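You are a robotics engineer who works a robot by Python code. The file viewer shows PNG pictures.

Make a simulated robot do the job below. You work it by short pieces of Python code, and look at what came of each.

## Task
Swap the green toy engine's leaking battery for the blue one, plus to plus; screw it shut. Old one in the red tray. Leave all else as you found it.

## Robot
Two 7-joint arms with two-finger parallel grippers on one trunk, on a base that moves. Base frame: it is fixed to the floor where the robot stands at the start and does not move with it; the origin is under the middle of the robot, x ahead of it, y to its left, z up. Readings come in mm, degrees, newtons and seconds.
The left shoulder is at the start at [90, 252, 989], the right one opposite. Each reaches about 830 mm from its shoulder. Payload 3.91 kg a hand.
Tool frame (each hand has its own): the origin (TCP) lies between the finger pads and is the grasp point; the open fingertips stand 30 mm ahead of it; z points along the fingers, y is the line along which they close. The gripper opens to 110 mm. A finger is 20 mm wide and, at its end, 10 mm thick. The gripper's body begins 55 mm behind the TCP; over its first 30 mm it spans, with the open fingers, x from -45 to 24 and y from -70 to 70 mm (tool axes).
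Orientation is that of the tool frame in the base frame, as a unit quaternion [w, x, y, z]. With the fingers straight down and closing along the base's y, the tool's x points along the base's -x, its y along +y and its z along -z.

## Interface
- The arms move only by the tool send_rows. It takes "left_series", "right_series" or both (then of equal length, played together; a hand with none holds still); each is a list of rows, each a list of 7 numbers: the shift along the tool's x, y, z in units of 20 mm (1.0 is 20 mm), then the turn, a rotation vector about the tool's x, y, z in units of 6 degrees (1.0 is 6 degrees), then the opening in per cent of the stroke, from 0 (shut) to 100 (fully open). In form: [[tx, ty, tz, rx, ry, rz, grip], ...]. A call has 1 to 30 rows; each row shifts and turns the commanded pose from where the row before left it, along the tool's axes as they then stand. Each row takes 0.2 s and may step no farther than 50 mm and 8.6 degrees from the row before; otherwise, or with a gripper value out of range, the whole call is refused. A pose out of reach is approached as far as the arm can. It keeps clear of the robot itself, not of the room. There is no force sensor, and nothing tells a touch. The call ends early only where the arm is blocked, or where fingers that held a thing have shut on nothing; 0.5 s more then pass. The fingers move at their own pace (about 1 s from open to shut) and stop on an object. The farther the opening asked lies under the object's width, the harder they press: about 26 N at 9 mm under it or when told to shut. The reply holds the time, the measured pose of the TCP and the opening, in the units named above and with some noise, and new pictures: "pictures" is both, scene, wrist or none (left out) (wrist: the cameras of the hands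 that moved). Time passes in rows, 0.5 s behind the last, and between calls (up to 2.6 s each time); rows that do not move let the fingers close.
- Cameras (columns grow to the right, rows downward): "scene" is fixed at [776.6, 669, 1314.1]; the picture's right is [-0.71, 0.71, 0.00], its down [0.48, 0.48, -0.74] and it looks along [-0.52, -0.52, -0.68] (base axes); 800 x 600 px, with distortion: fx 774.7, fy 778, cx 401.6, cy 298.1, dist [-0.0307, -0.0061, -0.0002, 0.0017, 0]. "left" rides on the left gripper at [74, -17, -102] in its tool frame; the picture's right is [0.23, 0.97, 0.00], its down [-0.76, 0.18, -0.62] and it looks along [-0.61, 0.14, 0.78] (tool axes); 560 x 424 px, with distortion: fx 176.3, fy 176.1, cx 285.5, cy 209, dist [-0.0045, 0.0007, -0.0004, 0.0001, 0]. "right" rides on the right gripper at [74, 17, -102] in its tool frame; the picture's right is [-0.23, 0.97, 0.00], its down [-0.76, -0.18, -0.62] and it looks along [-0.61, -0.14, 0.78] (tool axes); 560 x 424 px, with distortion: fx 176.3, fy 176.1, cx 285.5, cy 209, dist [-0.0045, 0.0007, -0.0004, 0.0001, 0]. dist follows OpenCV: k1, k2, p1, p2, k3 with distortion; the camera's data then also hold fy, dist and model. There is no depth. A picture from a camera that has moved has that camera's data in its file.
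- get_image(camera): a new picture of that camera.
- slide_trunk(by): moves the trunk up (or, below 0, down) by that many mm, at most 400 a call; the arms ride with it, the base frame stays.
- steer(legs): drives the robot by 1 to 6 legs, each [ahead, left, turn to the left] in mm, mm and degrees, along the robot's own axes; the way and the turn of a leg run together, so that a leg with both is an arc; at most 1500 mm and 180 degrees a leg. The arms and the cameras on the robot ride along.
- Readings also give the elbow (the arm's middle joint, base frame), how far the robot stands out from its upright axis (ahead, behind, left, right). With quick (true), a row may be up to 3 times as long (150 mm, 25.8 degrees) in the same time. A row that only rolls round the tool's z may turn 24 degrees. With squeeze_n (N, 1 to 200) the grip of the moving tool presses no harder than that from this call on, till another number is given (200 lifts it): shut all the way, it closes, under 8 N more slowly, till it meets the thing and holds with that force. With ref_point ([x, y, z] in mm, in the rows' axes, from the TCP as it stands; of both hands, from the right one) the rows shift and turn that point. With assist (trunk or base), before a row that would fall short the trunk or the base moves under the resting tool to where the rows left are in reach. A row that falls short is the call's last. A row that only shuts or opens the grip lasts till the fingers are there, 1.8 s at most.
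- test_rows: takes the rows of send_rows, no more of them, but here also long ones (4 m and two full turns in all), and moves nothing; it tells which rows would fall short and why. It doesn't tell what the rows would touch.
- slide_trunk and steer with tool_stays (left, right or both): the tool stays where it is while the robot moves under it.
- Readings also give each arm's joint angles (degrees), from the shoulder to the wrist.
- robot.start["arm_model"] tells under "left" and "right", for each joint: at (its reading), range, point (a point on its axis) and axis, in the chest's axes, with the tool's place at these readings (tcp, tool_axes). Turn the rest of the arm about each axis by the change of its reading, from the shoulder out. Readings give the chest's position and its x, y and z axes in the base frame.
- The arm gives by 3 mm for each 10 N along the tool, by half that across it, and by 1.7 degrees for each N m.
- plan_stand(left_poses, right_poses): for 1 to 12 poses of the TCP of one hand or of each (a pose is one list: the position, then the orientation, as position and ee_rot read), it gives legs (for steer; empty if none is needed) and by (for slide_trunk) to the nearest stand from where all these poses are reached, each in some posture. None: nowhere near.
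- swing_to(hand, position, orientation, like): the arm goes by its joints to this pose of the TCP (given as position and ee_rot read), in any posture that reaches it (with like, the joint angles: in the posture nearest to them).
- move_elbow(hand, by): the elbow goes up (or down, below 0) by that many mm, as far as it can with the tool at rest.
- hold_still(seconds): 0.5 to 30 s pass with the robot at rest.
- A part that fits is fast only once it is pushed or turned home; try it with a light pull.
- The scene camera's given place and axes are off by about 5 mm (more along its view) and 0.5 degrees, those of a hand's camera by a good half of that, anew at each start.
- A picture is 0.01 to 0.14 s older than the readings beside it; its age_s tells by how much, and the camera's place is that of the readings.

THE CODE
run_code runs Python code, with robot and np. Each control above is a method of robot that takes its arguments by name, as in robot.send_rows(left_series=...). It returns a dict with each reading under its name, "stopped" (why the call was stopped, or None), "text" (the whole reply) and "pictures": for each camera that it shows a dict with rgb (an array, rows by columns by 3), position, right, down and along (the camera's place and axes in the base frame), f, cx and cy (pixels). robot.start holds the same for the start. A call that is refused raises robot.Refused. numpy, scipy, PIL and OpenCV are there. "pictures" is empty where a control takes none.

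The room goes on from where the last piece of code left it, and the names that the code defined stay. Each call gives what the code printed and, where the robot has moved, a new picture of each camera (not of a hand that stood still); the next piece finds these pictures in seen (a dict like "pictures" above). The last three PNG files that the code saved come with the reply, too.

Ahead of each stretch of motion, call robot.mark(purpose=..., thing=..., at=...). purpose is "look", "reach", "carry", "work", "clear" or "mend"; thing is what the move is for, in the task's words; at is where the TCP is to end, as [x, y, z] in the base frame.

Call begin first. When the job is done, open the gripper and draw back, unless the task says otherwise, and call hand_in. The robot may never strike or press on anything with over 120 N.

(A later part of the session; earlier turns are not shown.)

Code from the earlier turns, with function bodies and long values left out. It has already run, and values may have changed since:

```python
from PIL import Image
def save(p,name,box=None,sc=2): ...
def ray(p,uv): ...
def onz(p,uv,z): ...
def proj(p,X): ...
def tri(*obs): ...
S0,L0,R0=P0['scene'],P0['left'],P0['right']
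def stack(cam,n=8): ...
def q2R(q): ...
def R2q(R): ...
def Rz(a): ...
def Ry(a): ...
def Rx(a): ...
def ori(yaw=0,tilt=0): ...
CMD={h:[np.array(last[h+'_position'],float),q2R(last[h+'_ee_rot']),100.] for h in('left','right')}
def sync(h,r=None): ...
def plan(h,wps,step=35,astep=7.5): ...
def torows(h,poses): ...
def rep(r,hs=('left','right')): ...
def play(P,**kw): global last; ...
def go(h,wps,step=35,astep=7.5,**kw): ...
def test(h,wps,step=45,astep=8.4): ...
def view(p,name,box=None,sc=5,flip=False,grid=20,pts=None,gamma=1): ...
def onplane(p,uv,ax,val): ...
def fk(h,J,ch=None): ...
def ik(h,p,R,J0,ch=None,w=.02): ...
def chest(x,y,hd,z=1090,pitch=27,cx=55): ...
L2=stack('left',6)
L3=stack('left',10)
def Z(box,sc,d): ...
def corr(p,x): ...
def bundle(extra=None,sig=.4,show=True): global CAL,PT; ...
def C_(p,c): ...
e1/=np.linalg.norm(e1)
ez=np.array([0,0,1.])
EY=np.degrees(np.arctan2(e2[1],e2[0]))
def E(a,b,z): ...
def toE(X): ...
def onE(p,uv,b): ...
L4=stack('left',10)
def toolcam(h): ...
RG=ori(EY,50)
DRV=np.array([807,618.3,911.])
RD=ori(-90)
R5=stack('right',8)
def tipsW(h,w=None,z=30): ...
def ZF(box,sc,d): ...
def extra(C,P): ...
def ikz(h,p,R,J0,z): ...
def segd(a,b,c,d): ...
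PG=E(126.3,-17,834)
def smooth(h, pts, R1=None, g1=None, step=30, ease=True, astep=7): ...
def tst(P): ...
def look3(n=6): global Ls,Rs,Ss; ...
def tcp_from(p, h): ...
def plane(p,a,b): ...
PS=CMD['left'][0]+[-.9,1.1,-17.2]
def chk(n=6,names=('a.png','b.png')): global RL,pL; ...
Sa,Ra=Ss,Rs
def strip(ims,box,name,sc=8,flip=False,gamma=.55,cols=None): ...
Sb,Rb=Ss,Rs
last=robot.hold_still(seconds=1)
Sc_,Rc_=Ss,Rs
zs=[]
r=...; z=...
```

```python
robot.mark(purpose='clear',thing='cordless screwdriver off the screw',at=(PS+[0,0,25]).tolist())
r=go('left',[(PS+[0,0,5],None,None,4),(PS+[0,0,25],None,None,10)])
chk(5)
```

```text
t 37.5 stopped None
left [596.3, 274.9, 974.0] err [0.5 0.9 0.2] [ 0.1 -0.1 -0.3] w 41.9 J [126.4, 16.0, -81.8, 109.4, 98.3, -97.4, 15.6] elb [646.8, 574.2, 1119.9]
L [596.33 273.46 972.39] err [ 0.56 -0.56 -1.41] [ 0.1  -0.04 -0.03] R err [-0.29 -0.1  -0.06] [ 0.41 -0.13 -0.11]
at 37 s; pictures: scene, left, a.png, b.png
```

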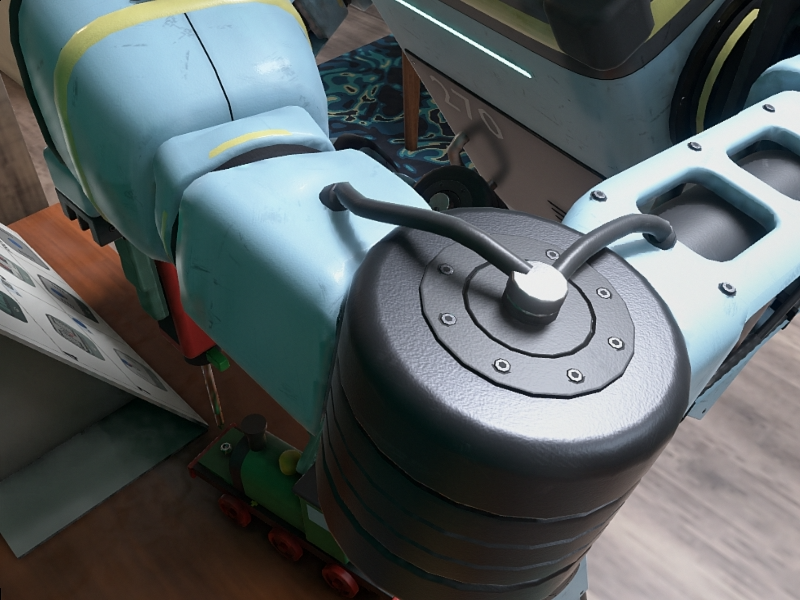

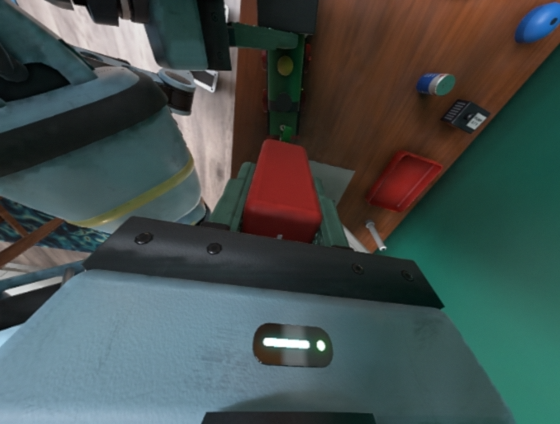

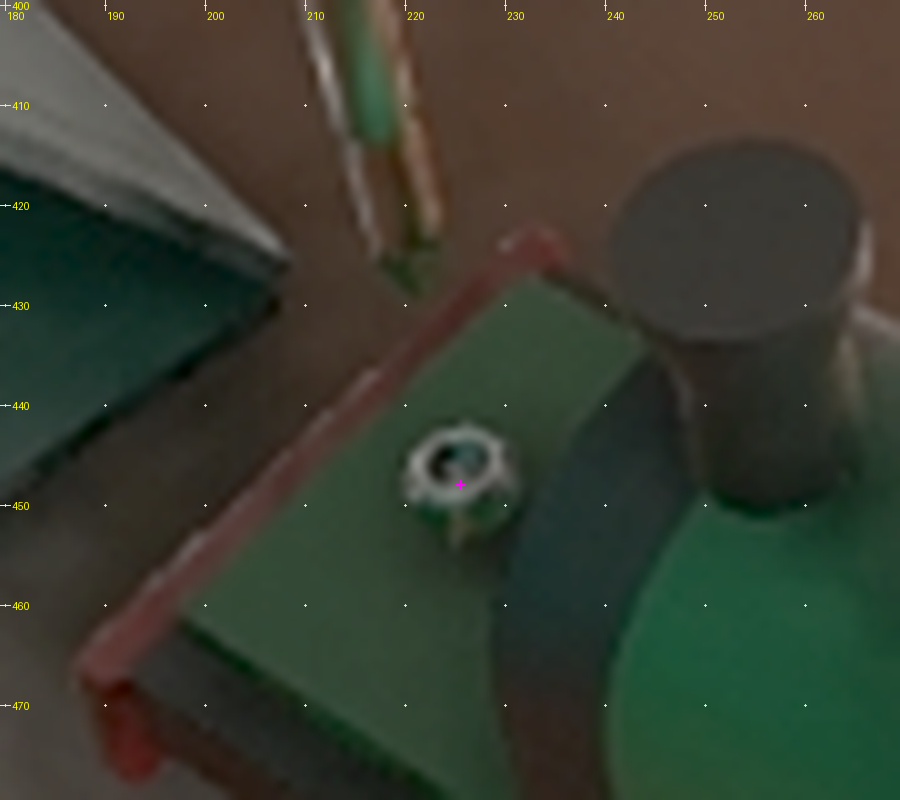

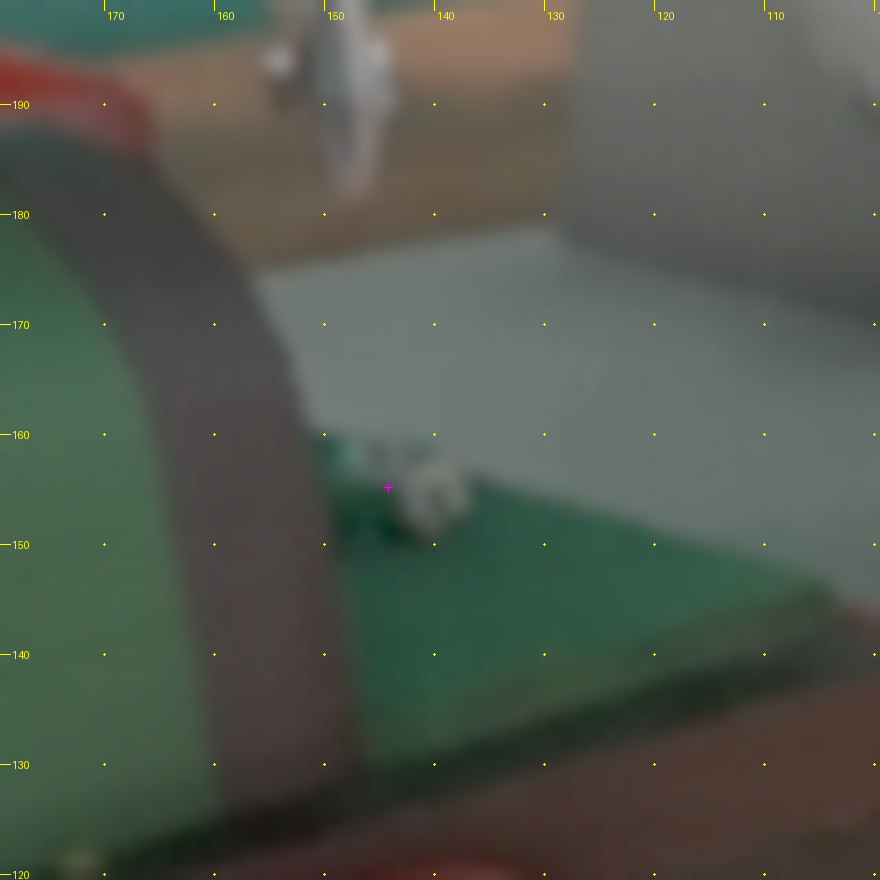

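```python
Sclosed,Rclosed,Lclosed=Ss,Rs,Ls
robot.mark(purpose='carry',thing='engine shell (battery cover) off the chassis',at=(PG+[0,0,60]).tolist())
r=go('right',[(PG+[0,0,8],None,None,2)])
chk(5)
view(Rs,'b.png',(70,10,400,230),4.5,True,gamma=.6)
```

```text
t 38.8 stopped None
right [556.6, 393.8, 842.1] err [-0.  -0.1  0.1] [ 0.4 -0.1 -0.1] w 46.4 J [89.1, -3.4, -95.9, 121.6, 8.7, -106.8, 87.1] elb [498.9, 78.2, 907.7]
L [596.07 273.71 972.13] err [ 0.31 -0.31 -1.67] [ 0.07 -0.05 -0.01] R err [0.59 0.47 1.78] [ 0.43 -0.06 -0.04]
at 39 s; pictures: scene, right, a.png, b.png
```

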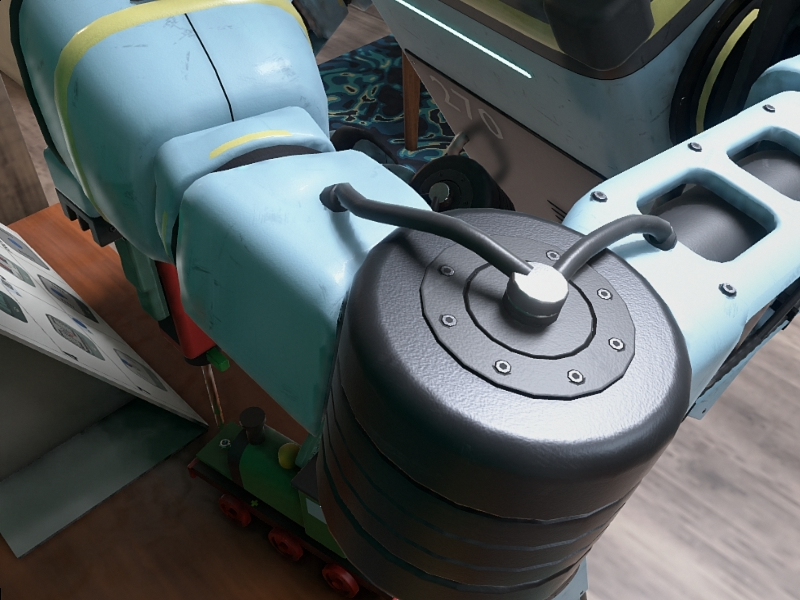

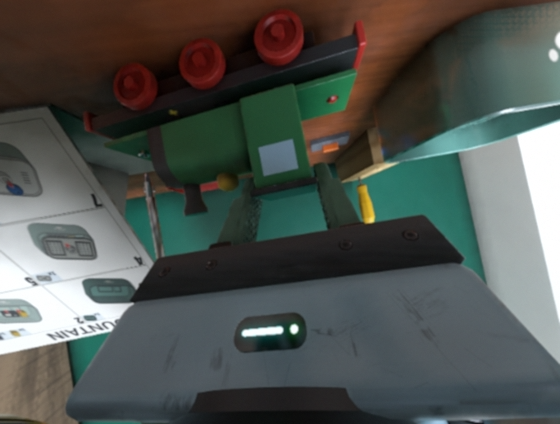

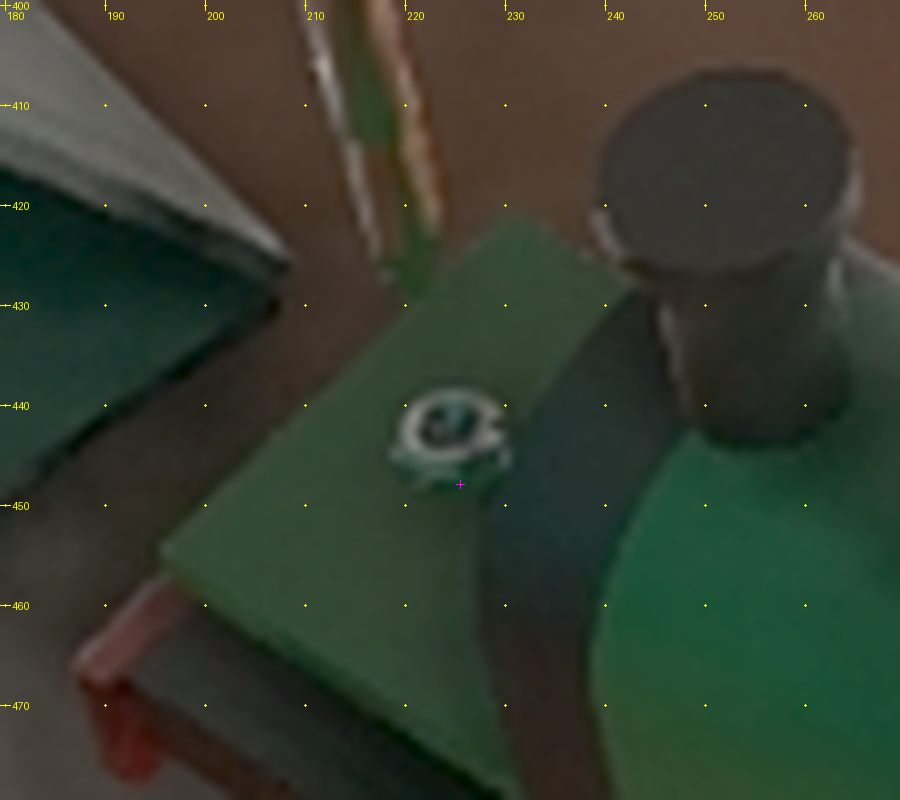

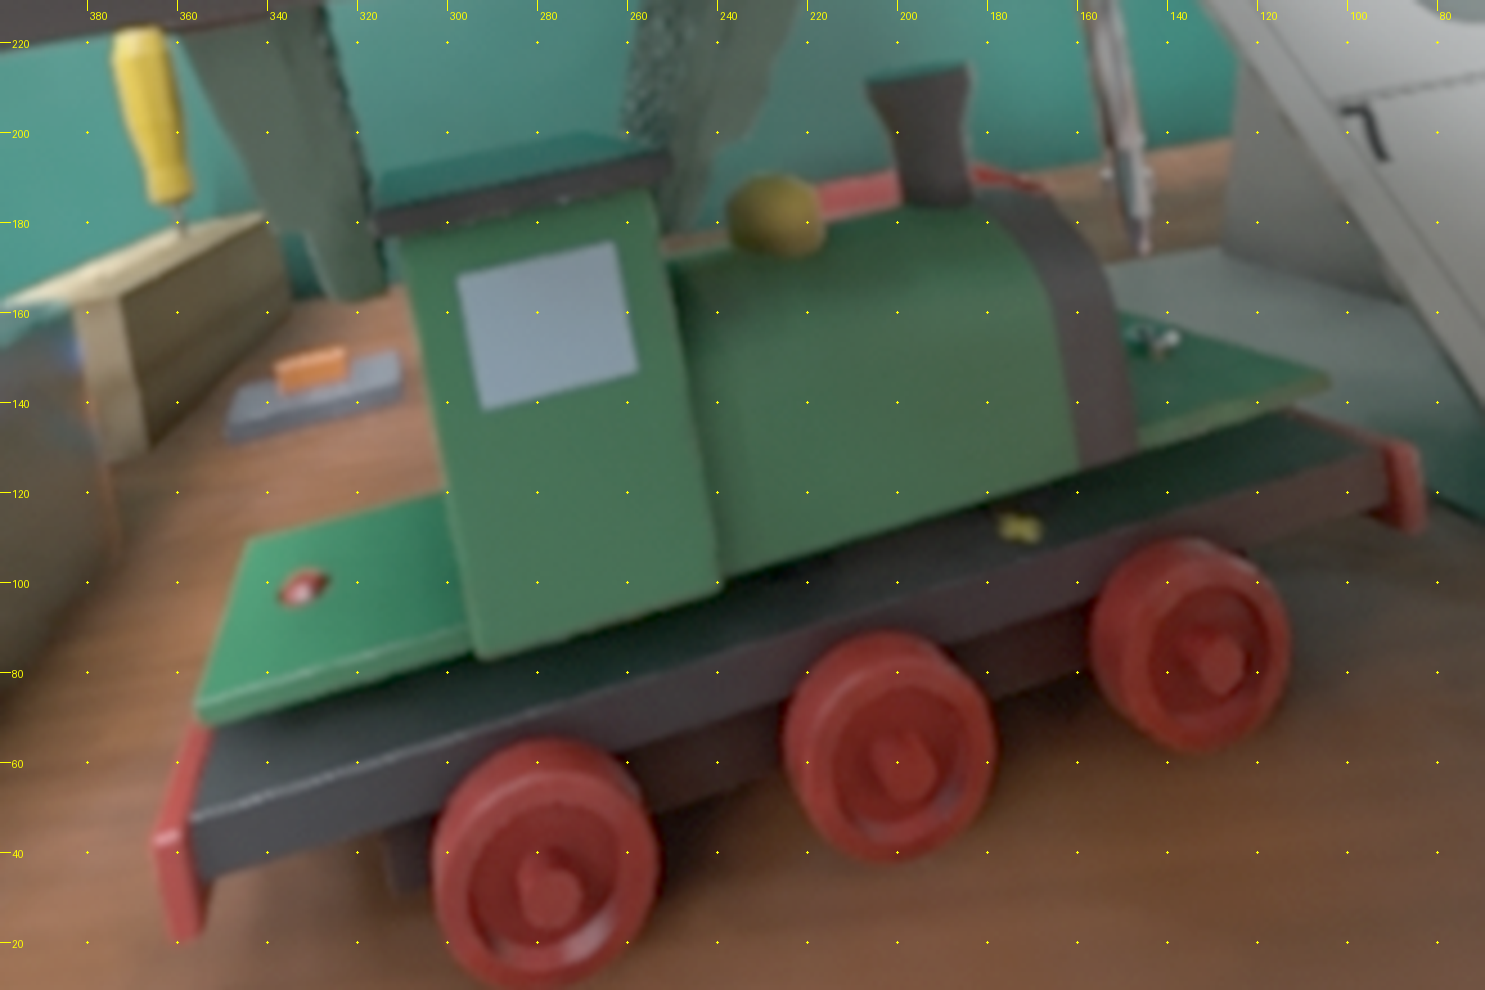

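```python
HOV=np.array([808.3,619.5,985.])
pl=smooth('left',[E(0,110,1005),[790,570,1005],HOV],step=36)
pr=[tuple(CMD['right'])]*5+plan('right',[(PG+[0,0,16],None,None,4),(PG+[0,0,58],None,None,7)])
tst({'left':pl,'right':pr+[pr[-1]]*(len(pl)-len(pr))})
robot.mark(purpose='carry',thing='cordless screwdriver to its block; engine shell off the chassis',at=DRV.tolist())
r=play({'left':pl,'right':pr})
look3();pL,RL=tcp_from(Ls,'left');TIP=np.array([-3.1,.6,183.5]);tip=pL+RL@TIP;print(tip,PT['hole'])
view(Ss,'a.png',(170,340,460,600),5,False,gamma=.6)
view(Rs,'b.png',(70,0,420,230),4.3,True,gamma=.6,pts=[tip,PT['hole']])
view(Ls,'c.png',(240,90,340,180),12,False,gamma=.9,pts=[tip,PT['hole'],PT['b3']],grid=10)
```

```text
every row is in reach
t 42.7 stopped None
left [809.7, 619.6, 983.0] err [ 1.4  0.1 -2. ] [ 0.1 -0.1 -0.1] w 41.9 J [123.2, 57.7, -79.4, 88.3, 90.9, -102.9, -48.0] elb [567.7, 798.1, 1106.6]
right [556.1, 394.1, 893.5] err [-0.5  0.2  1.5] [ 0.3 -0.1 -0.1] w 46.4 J [91.0, -5.5, -89.7, 124.4, 13.0, -112.2, 84.1] elb [510.5, 88.5, 928.2]
[810.071 616.215 799.339] [807.266 617.076 791.294]
at 43 s; pictures: scene, right, left, a.png, b.png, c.png
```

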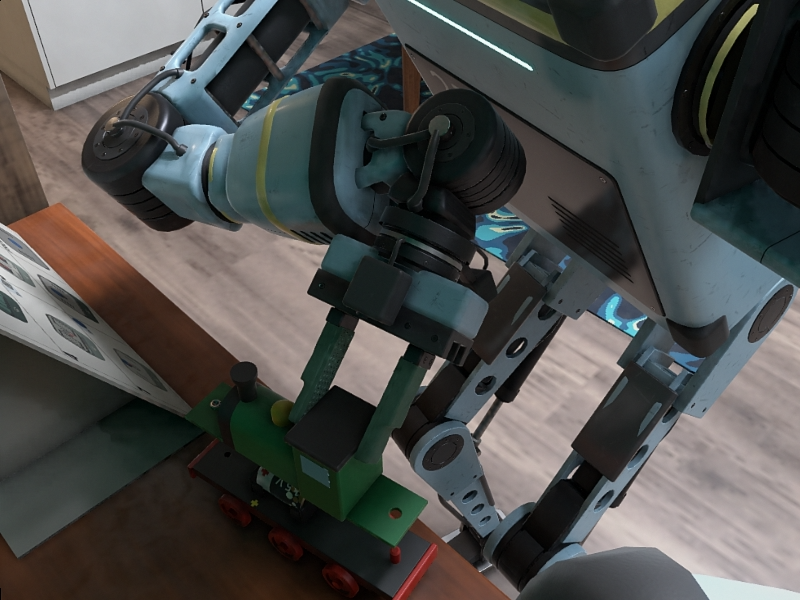

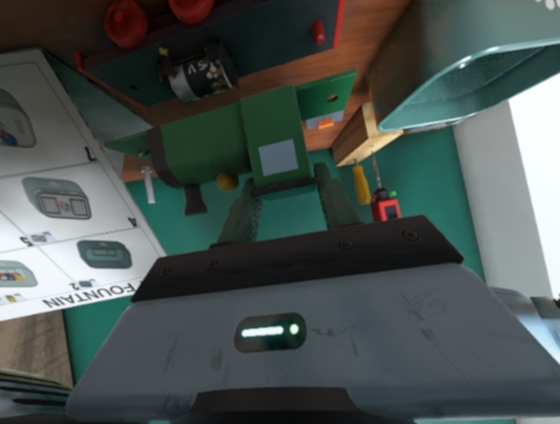

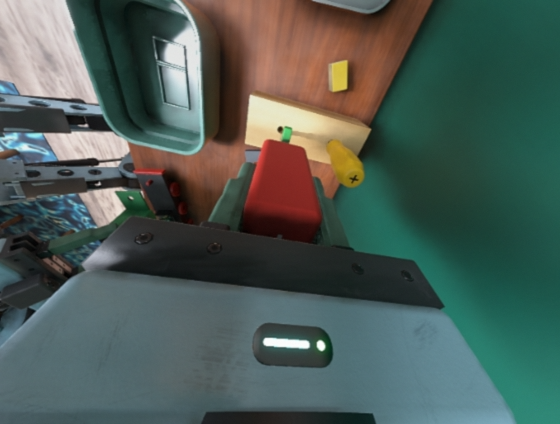

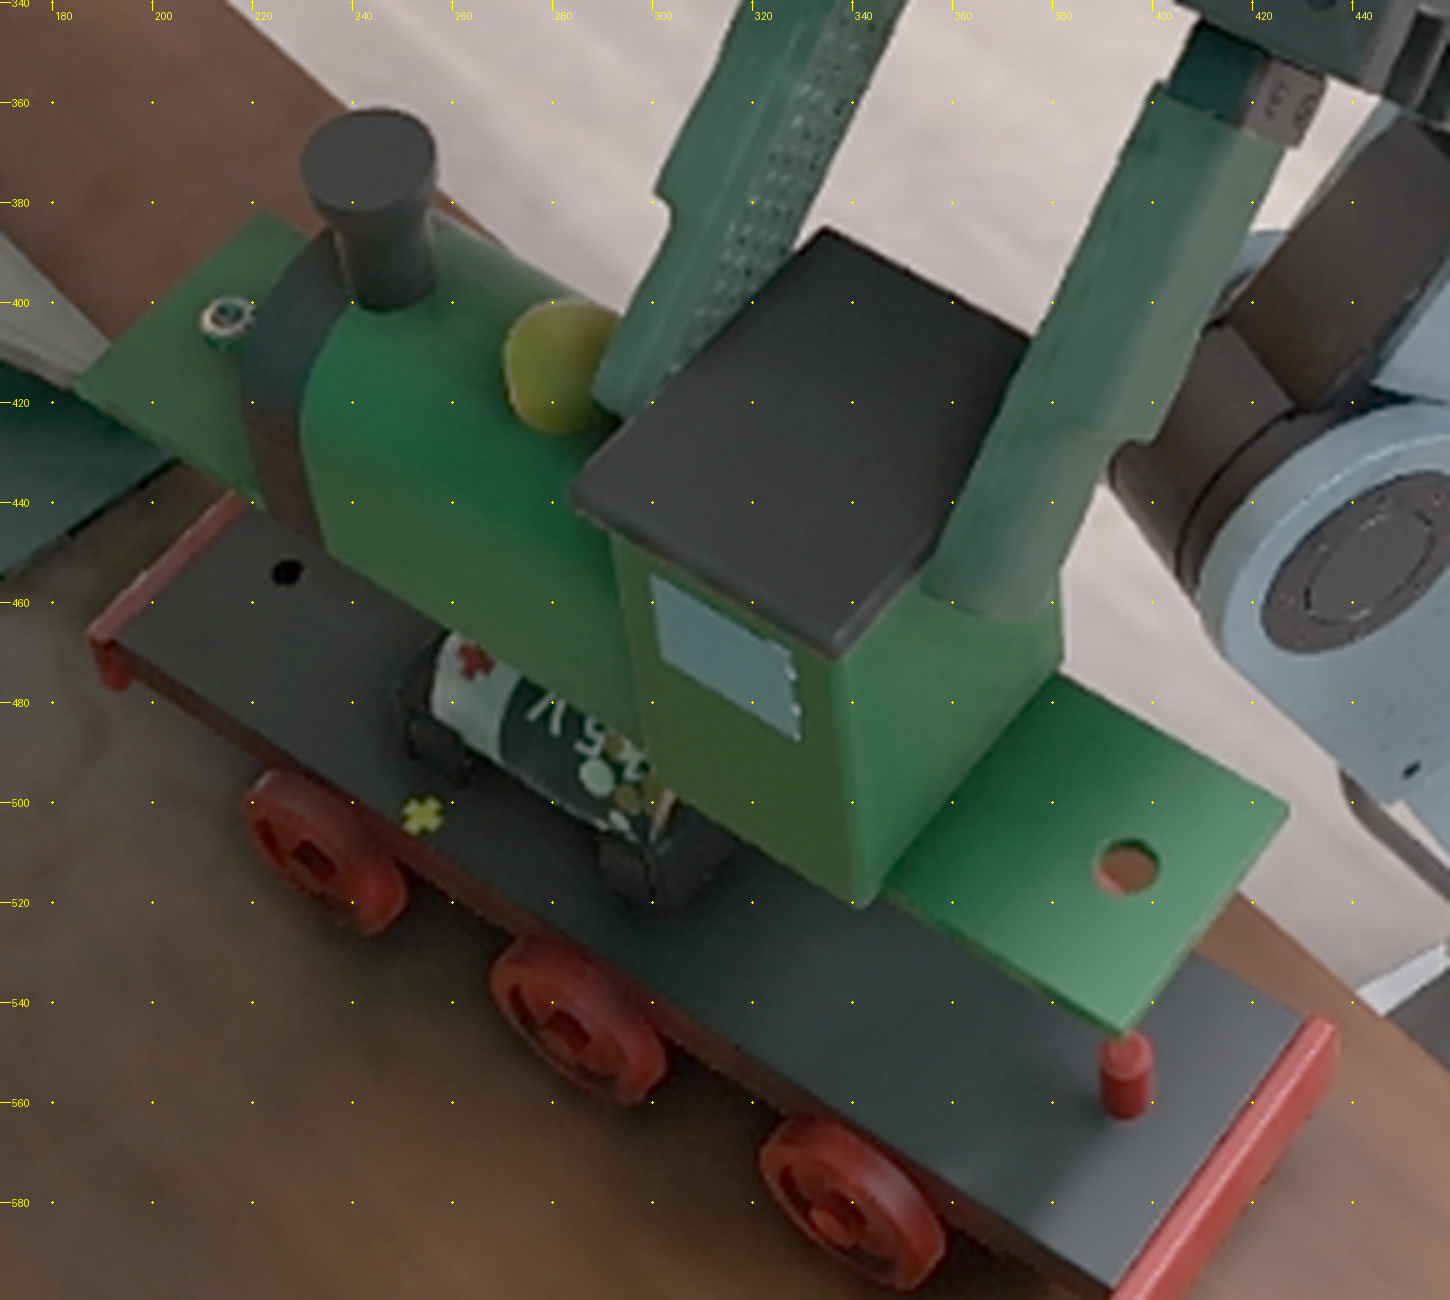

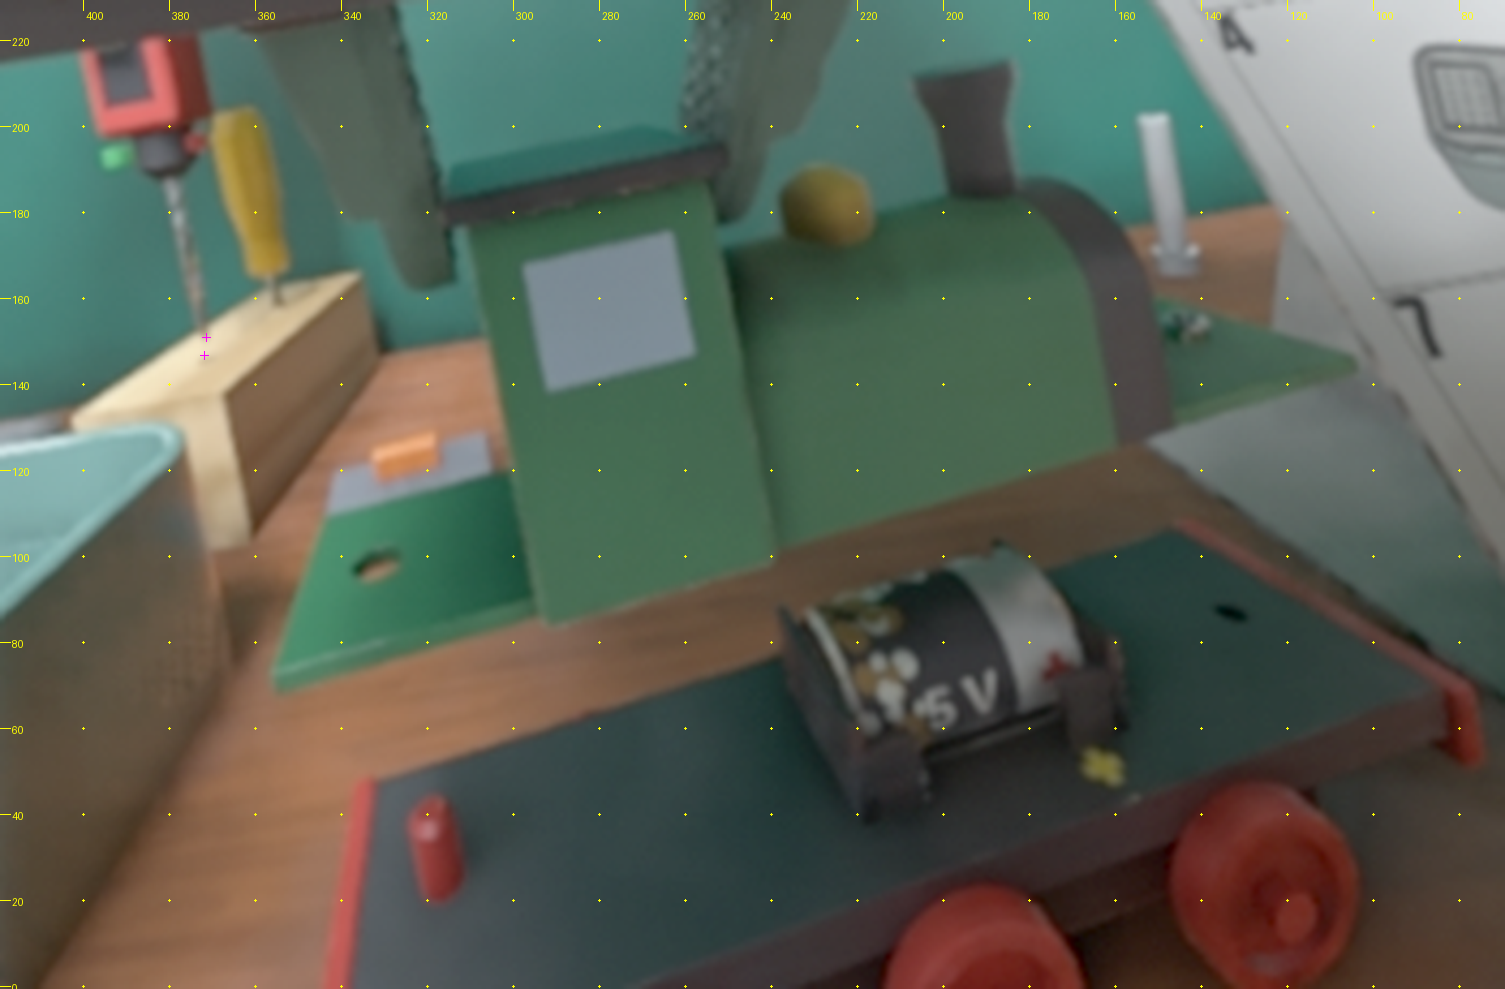

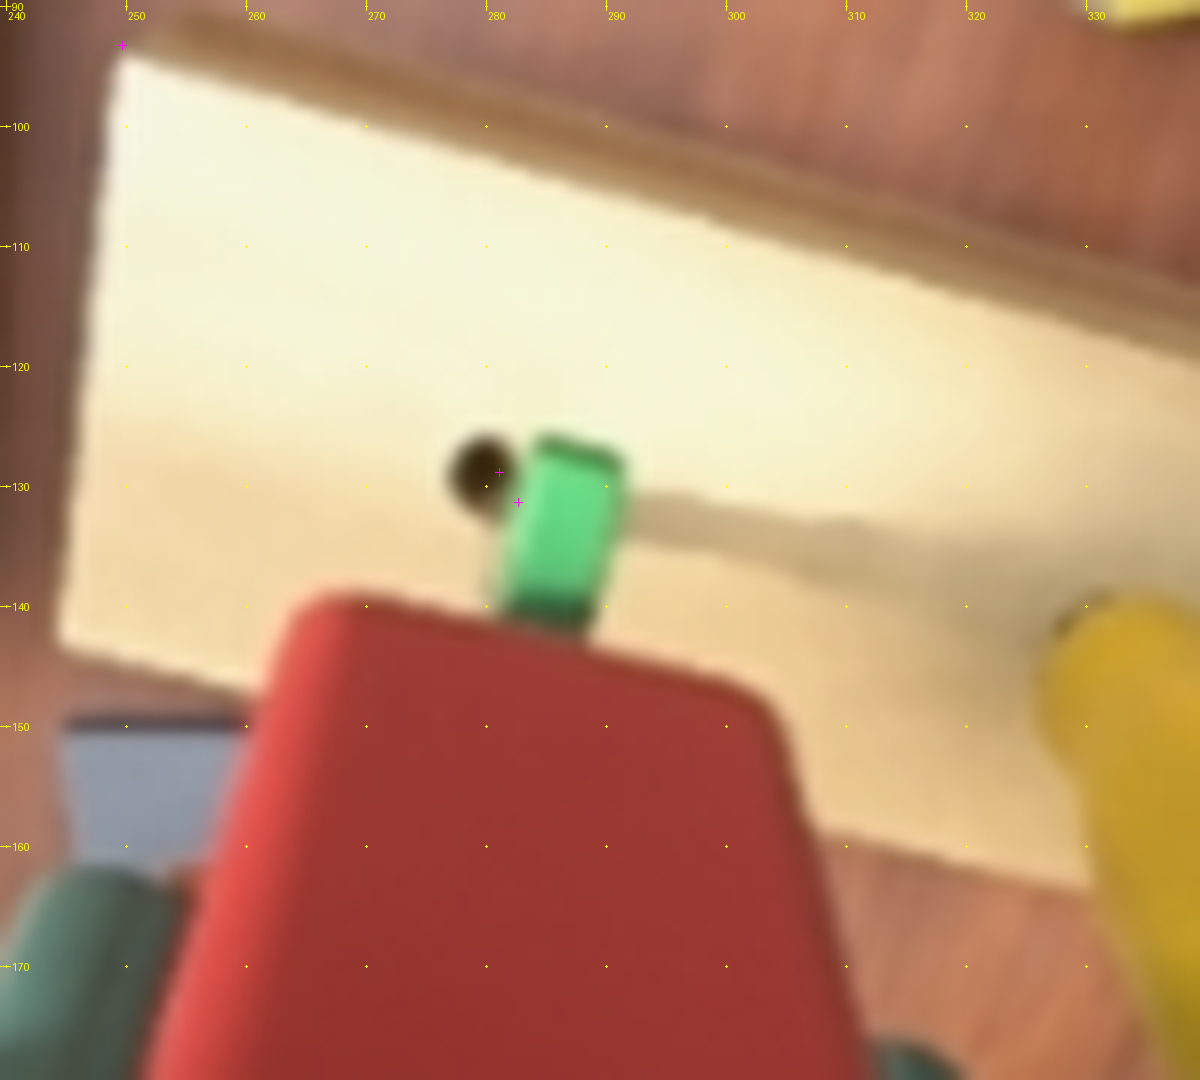

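```python
So,Ro,Lo=Ss,Rs,Ls
print('hole',onz(Ls,(279.9,129.2),791.3))
print('thread hole',toE(tri((Ss,(227,453.9)),(Rs,(133.5,87)))[0]),'peg',toE(tri((Ss,(394.7,549.7)),(Rs,(319.5,41.5)))[0]))
view(Ro,'a.png',(150,30,250,110),14,True,gamma=.5,grid=10)
view(Lclosed,'b.png',(350,50,520,260),6,False,gamma=.7,grid=10)
print(last['chest position'],fk('left',last['left_joint angles'])[2][1],fk('right',last['right_joint angles'])[2][1])
FL=Rz(180)
JL=np.array([105,35,-90,100,75,-80,20.])
print('old',ik('left',E(77,0,794),ori(EY-90),JL))
for y,t in((-50,15),(-60,20),(-79,25)): print('tray',y,t,ik('left',np.array([868,235,762.]),ori(y,t),JL))
for y in(-40,-60,-80,-100):
    print('new',y,ik('left',np.array([810,383,747.])-22*ori(y,50)[:,2],ori(y,50),JL))
    print('newroll',y,ik('left',np.array([810,383,747.])-22*ori(y,65)[:,2],ori(y,65)@FL,JL-[0,0,0,0,0,0,170]))
print('ins',ik('left',E(77,0,772)-22*ori(EY-90,-40)[:,2],ori(EY-90,-40),JL))
print('insroll',ik('left',E(77,0,772)-22*ori(EY-90,-25)[:,2],ori(EY-90,-25)@FL,JL-[0,0,0,0,0,0,170]))
R0c=C_(R0,'right');print('wardrobe foot',onz(R0c,(240,138),0),onz(R0c,(100,171),0))
```

```text
hole [805.468 616.202 791.3  ]
thread hole [  0.4   0.5 757.6] peg [175.4   0.5 770.6]
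[251.2, 333.2, 1099.3] [ 317.682  576.871 1089.138] [ 218.494   82.749 1089.138]
old (array([106.,  29., -94., 122.,  73., -87.,  25.]), 0.0, array([ 633.,  652., 1009.]))
tray -50 15 (array([105.,   2., -86.,  43.,  76., -66.,   3.]), 0.0, array([ 629.,  495., 1001.]))
tray -60 20 (array([104.,   6., -85.,  48.,  77., -62.,  -7.]), 0.0, array([633., 518., 994.]))
tray -79 25 (array([101.,   6., -79.,  44.,  85., -61., -35.]), 0.0, array([630., 522., 985.]))
new -40 (array([ 78.,  47., -72., 107.,  27., -42.,  44.]), 0.0, array([547., 759., 929.]))
newroll -40 (array([  57.,   44.,  -52.,  106.,   10.,  -30., -138.]), 0.0, array([488., 759., 866.]))
new -60 (array([ 89.,  50., -84.,  99.,  65., -26.,   3.]), 0.0, array([564., 769., 970.]))
newroll -60 (array([  87.,   52.,  -89.,   97.,   55.,   -3., -169.]), 0.0, array([553., 779., 965.]))
new -80 (array([ 79.,  45., -63.,  86.,  98., -45., -50.]), 0.0, array([557., 749., 931.]))
newroll -80 (array([ 116.,   42., -130.,   82.,   32.,   30., -136.]), 0.0, array([ 613.,  728., 1047.]))
new -100 (array([ 81.,  36., -56.,  69., 107., -67., -76.]), 0.0, array([577., 704., 922.]))
newroll -100 (array([ 115.,   32., -136.,   60.,   20.,   57., -127.]), 0.0, array([ 634.,  673., 1039.]))
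ins (array([ 110.,    4., -105.,   92.,   94., -112.,   23.]), 0.0, array([ 638.,  510., 1020.]))
insroll (array([ 109.,   13.,  -99.,  104.,   86., -104., -155.]), 0.0, array([ 644.,  561., 1017.]))
wardrobe foot [ 537.288 -297.58     0.   ] [  521.743 -1238.046    -0.   ]
at 43 s; pictures: a.png, b.png
```

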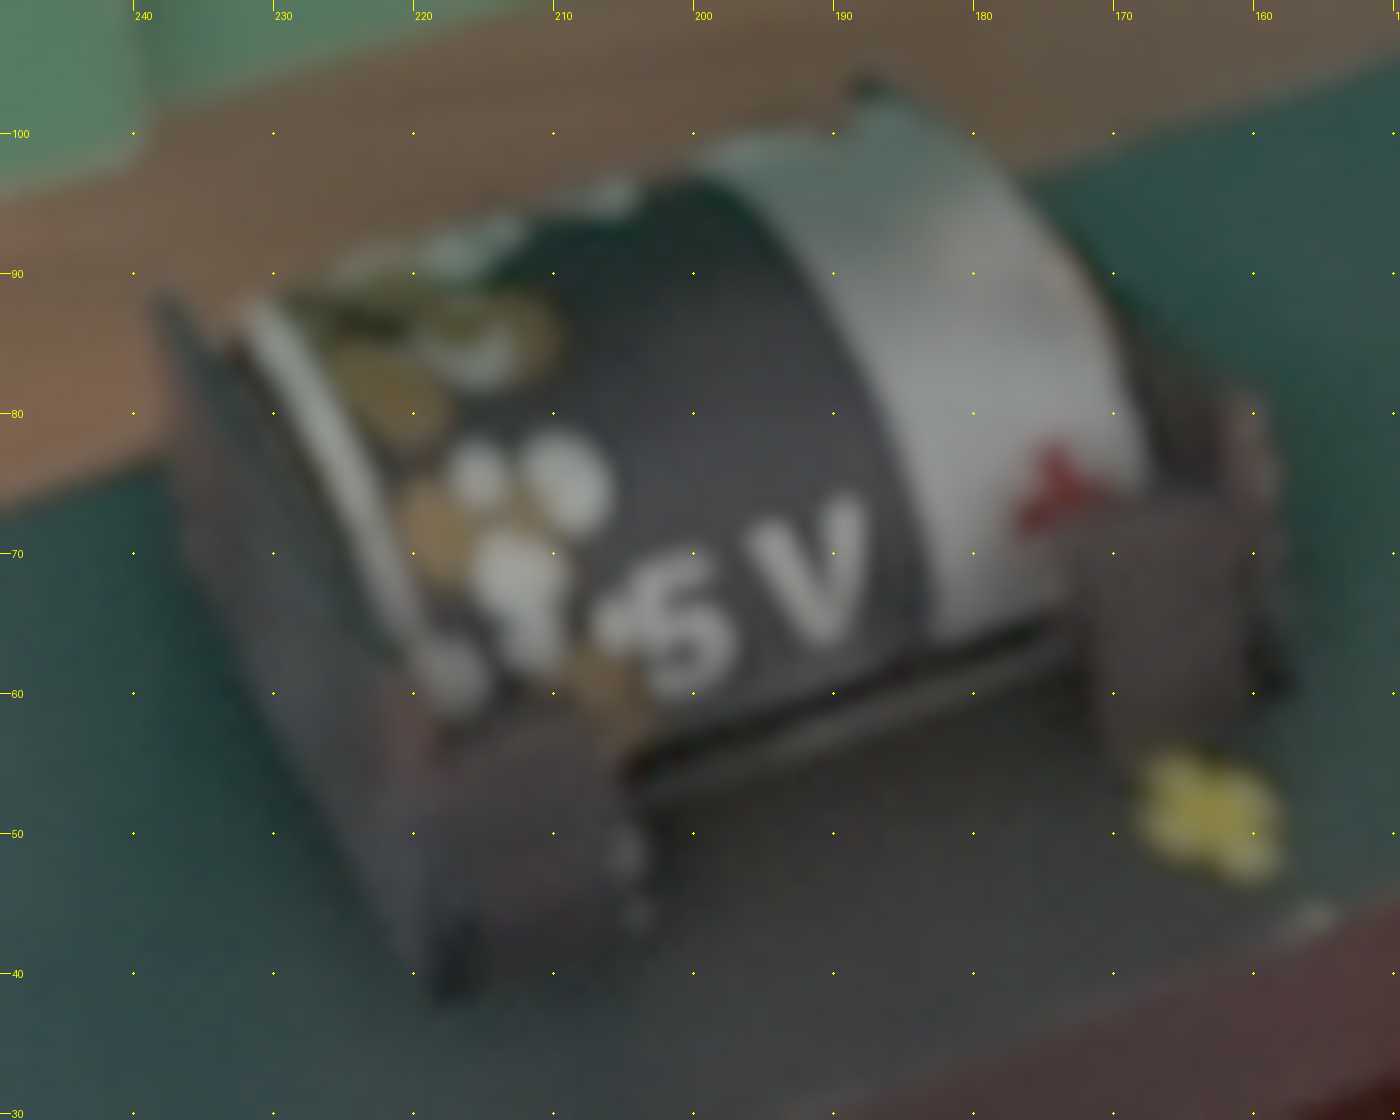

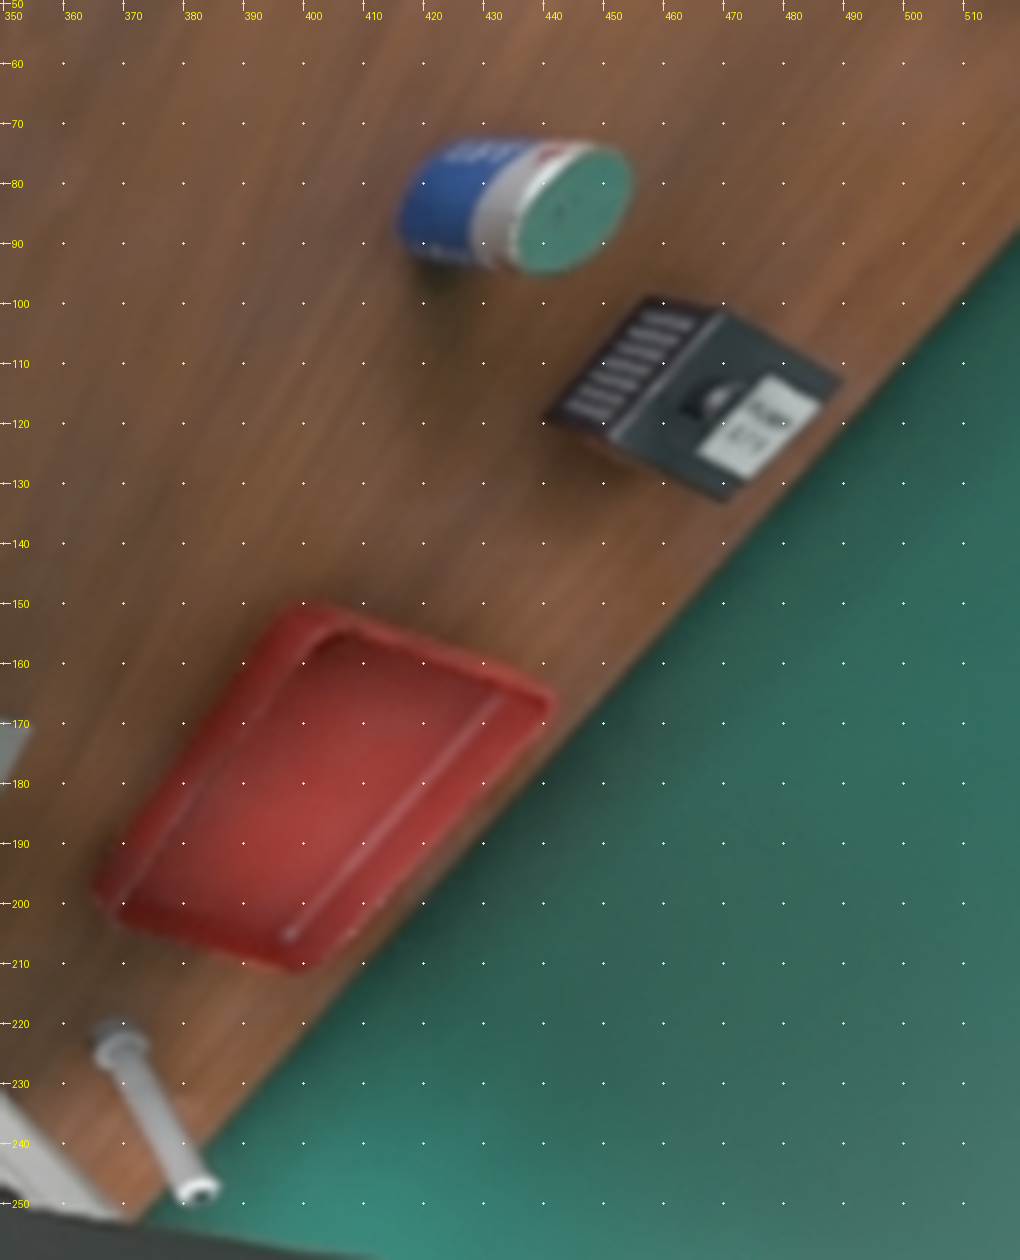

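```python
zf=lambda x,y:(250-x/14-.5,110-y/14-.5)
for n,q in dict(rear_out=(432,1003),rear_in=(478,985),cheekR=(648,880),cheekF=(1105,745),front_in=(1258,705),front_out=(1298,682),rear_far=(190,560),plus=(1210,815)).items(): print(n,toE(onz(Ro,zf(*q),757.6)))
for n,q,b in(('cheekR top',(620,720),-15),('cheekF top',(1062,520),-15),('rear top',(390,680),-16),('front top',(1258,398),-16),('rear far top',(158,288),16),('front far top',(862,76),16)): print(n,onE(Ro,zf(*q),b))
print('scene',[toE(onz(So,uv,757.6)) for uv in[(262.5,496.5),(290,513),(303,522.5),(250,488)]])
def cyl(c,ax,r=13,L=50,n=24):
    ax=np.array(ax,float);u=np.cross(ax,[.3,.5,.8]);u/=np.linalg.norm(u);v=np.cross(ax,u)
    return [c+s*L/2*ax+r*(np.cos(t)*u+np.sin(t)*v) for s in(-1,1) for t in np.linspace(0,2*np.pi,n,endpoint=False)]
view(Ro,'a.png',(150,30,250,110),10,True,gamma=.5,grid=0,pts=cyl(E(77.5,.5,772),e1,L=48))
view(So,'b.png',(235,445,330,535),10,False,gamma=.5,grid=0,pts=cyl(E(77.5,.5,772),e1,L=48))
view(Lclosed,'c.png',(400,55,475,110),12,False,gamma=.7,grid=0,pts=cyl(np.array([810.3,383.4,746.3]),ez,L=48))
L3c,L2c,R5c=C_(L3,'left'),C_(L2,'left'),C_(R5,'right')
print('tray',[onz(Lclosed,uv,742).round(0) for uv in[(404,151),(444,164),(400,213),(366,203)]])
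print('tray tri',tri((Lclosed,(442,165.5)),(L3c,(162,96))),'pump',tri((Lclosed,(490,113)),(L3c,(197,99))))
Ro_=Ro
pS=np.array([RG.T@(E(a,b,z)-PG) for a,b,z in[(-14,22,757),(-14,-22,757),(189,22,757),(189,-22,757),(24,24,757),(107,27,757),(147,27,757),(42,0,828),(149,28,827)]])
def cardd(X):
    X=np.atleast_2d(X);a=np.array([580,727.]);b=np.array([734,990.]);q=X[:,[0,2]]
    t=np.clip((q-a)@(b-a)/((b-a)@(b-a)),0,1);d=np.linalg.norm(q-(a+t[:,None]*(b-a)),axis=1);ins=((q-a)@np.array([-.863,.505])<0)&(t>0)&(t<1)
    b2=np.array([773,722.]);n2=np.array([.99,.144]);back=(q-b2)@n2
    d=np.where(ins,np.maximum(back,0),d)
    return np.hypot(d,np.maximum(X[:,1]-214,0))
JR=np.array(last['right_joint angles'])
for p,y,t in(([530,140,900],5,40),([520,150,880],10,40),([510,150,860],10,45),([500,160,850],15,50),([490,140,840],10,45),([520,120,880],0,35),([480,150,830],20,50)):
    R=ori(y,t);X=p+pS@R.T;print(p,y,t,ik('right',np.array(p,float),R,JR),'card',cardd(X).min().round(0),'zmin',X[:,2].min().round(0),'ymax',X[:,1].max().round(0))
```

```text
rear_out [ 97.  -15.2 757.6]
rear_in [ 94.1 -15.1 757.6]
cheekR [ 82.  -12.8 757.6]
cheekF [ 53.1 -14.1 757.6]
front_in [ 43.5 -14.8 757.6]
front_out [ 40.3 -14.3 757.6]
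rear_far [ 97.2  16.6 757.6]
plus [ 51.1 -19.5 757.6]
cheekR top [ 83.1 -15.  769.6]
cheekF top [ 54.1 -15.  772.5]
rear top [ 96.4 -16.  777.1]
front top [ 41.1 -16.  776.8]
rear far top [ 96.1  16.  777.2]
front far top [ 42.3  16.  777.1]
scene [array([ 54.9,  15.7, 757.6]), array([ 83.7,  14.9, 757.6]), array([ 97.9,  15.7, 757.6]), array([ 40.8,  15.4, 757.6])]
tray [array([835., 277., 742.]), array([932., 273., 742.]), array([926., 138., 742.]), array([828., 146., 742.])]
tray tri (array([931.6, 268.4, 741.8]), [0.8, 0.8]) pump (array([931.4, 368.6, 744.6]), [1.1, 1.1])
[530, 140, 900] 5 40 (array([ 101.,   38.,  -77.,  141.,   50., -100.,   79.]), 58.6, array([ 442., -149., 1001.])) card 57.0 zmin 817.0 ymax 205.0
[520, 150, 880] 10 40 (array([ 97.,  39., -79., 141.,  46., -95.,  74.]), 63.0, array([ 434., -150.,  984.])) card 45.0 zmin 797.0 ymax 216.0
[510, 150, 860] 10 45 (array([ 92.,  38., -86., 141.,  30., -94.,  76.]), 75.4, array([ 425., -145.,  958.])) card 39.0 zmin 779.0 ymax 217.0
[500, 160, 850] 15 50 (array([ 67.,  42., -75., 141.,   5., -81.,  61.]), 83.8, array([ 341., -145.,  877.])) card 28.0 zmin 773.0 ymax 231.0
[490, 140, 840] 10 45 (array([ 82.,  41., -85., 141.,  19., -92.,  73.]), 85.6, array([ 391., -150.,  922.])) card 46.0 zmin 759.0 ymax 207.0
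[520, 120, 880] 0 35 (array([  97.,   41.,  -77.,  141.,   51., -101.,   81.]), 55.5, array([ 425., -161.,  989.])) card 66.0 zmin 794.0 ymax 183.0
[480, 150, 830] 20 50 (array([ 30.,  53., -47., 141.,   2., -45.,  41.]), 81.1, array([ 186., -168.,  870.])) card 26.0 zmin 753.0 ymax 222.0
at 43 s; pictures: a.png, b.png, c.png
```

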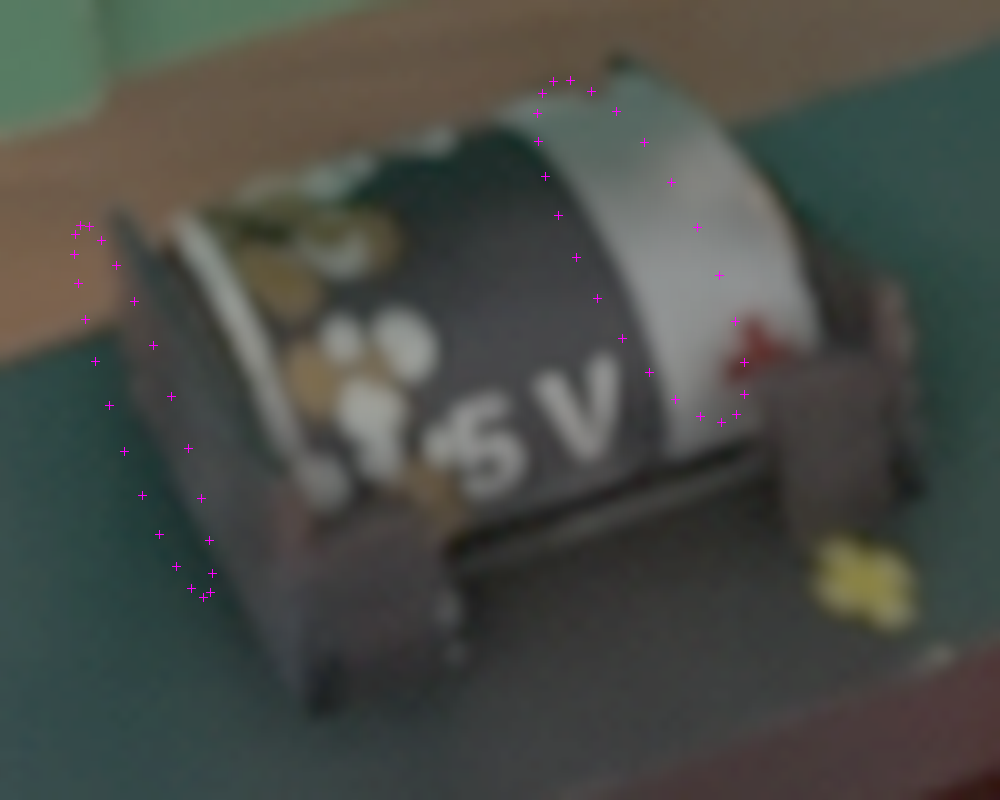

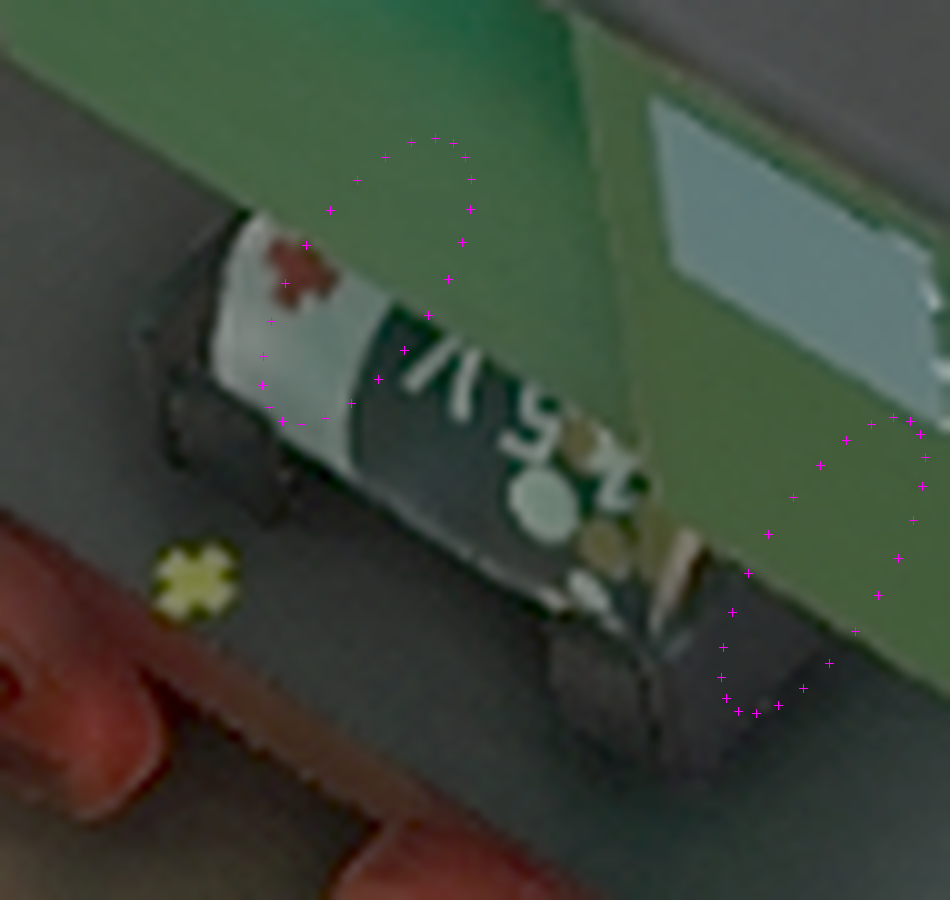

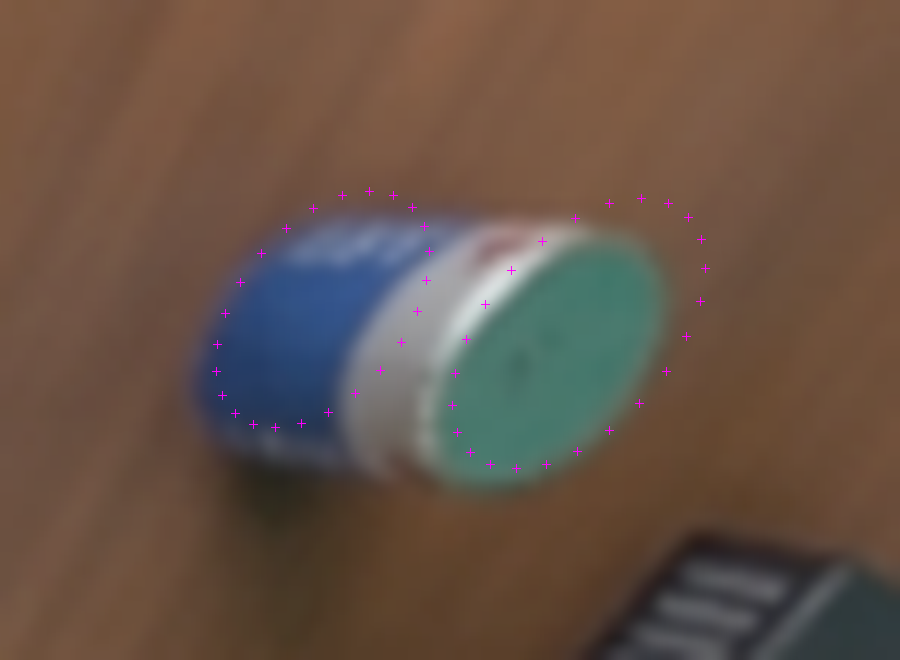

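```python
print('blue',tri((Lclosed,(444.8,84.5)),(L3c,(173.3,53.2)),(C_(L4,'left'),(265,212))))
def handpts(p,R,h='left',w=40):
    s=-1 if h=='left' else 1
    B=[[x,y,z] for x in(-24,24) for y in(-62,0,62) for z in(-55,-85,-115)]+[[-45,y,z] for y in(-20,20) for z in(-60,-110)]+[[x,s*17+y,z] for x in(60,92) for y in(-15,15) for z in(-90,-125)]+[[x,y,z] for x in(-10,10) for y in(-w/2-12,w/2+12) for z in(30,-20)]
    B+=[[45*np.cos(t),45*np.sin(t),z] for t in np.arange(8)*np.pi/4 for z in(-135,-190,-230)]
    return p+np.array(B)@R.T
def cloudd(A,B): return np.linalg.norm(A[:,None]-B[None],axis=2).min().round(0)
HC=E(69,.5,771.5)
def insp(t,roll): 
    R=ori(EY-90,t)@(FL if roll else np.eye(3)); return HC-22*R[:,2],R
LA=np.vstack([handpts(insp(-25,1)[0]+[0,0,dz],insp(-25,1)[1]) for dz in(0,40)]);LB=np.vstack([handpts(insp(-40,0)[0]+[0,0,dz],insp(-40,0)[1]) for dz in(0,40)])
for p,y,t in(([600,140,1000],0,33),([600,100,1000],0,33),([600,60,990],-5,35),([590,40,960],-5,35),([580,0,940],-5,35),([570,-40,930],0,35),([550,-80,900],0,40)):
    R=ori(y,t);X=p+pS@R.T;A=np.vstack([X,handpts(p,R,'right',46)]);print(p,y,t,ik('right',np.array(p,float),R,JR),'card',cardd(A).min().round(0),'toLeft',cloudd(A,LA),cloudd(A,LB))
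print(cardd(LA).min(),cardd(LB).min())
```

```text
blue (array([810.8, 381.8, 766.4]), [0.7, 1.6, 2.1])
[600, 140, 1000] 0 33 (array([ 103.,   33.,  -56.,  137.,   61., -112.,   74.]), 0.0, array([ 464., -132., 1017.])) card 60.0 toLeft 10.0 10.0
[600, 100, 1000] 0 33 (array([  97.,   39.,  -48.,  138.,   61., -112.,   66.]), 0.0, array([ 434., -155.,  998.])) card 60.0 toLeft 37.0 14.0
[600, 60, 990] -5 35 (array([  94.,   46.,  -47.,  139.,   59., -108.,   66.]), 0.0, array([ 397., -184.,  997.])) card 51.0 toLeft 78.0 39.0
[590, 40, 960] -5 35 (array([ 96.,  56., -56., 141.,  58., -97.,  67.]), 3.8, array([ 357., -213., 1018.])) card 45.0 toLeft 97.0 60.0
[580, 0, 940] -5 35 (array([ 97.,  68., -62., 141.,  59., -85.,  63.]), 6.1, array([ 300., -238., 1043.])) card 43.0 toLeft 138.0 91.0
[570, -40, 930] 0 35 (array([102.,  80., -71., 141.,  61., -70.,  53.]), 0.0, array([ 236., -250., 1071.])) card 48.0 toLeft 179.0 133.0
[550, -80, 900] 0 40 (array([100.,  92., -80., 141.,  53., -54.,  50.]), 2.0, array([ 173., -248., 1087.])) card 45.0 toLeft 224.0 179.0
4.876643734437082 23.308984976455136
at 43 s; pictures: none, as the robot has not moved
```

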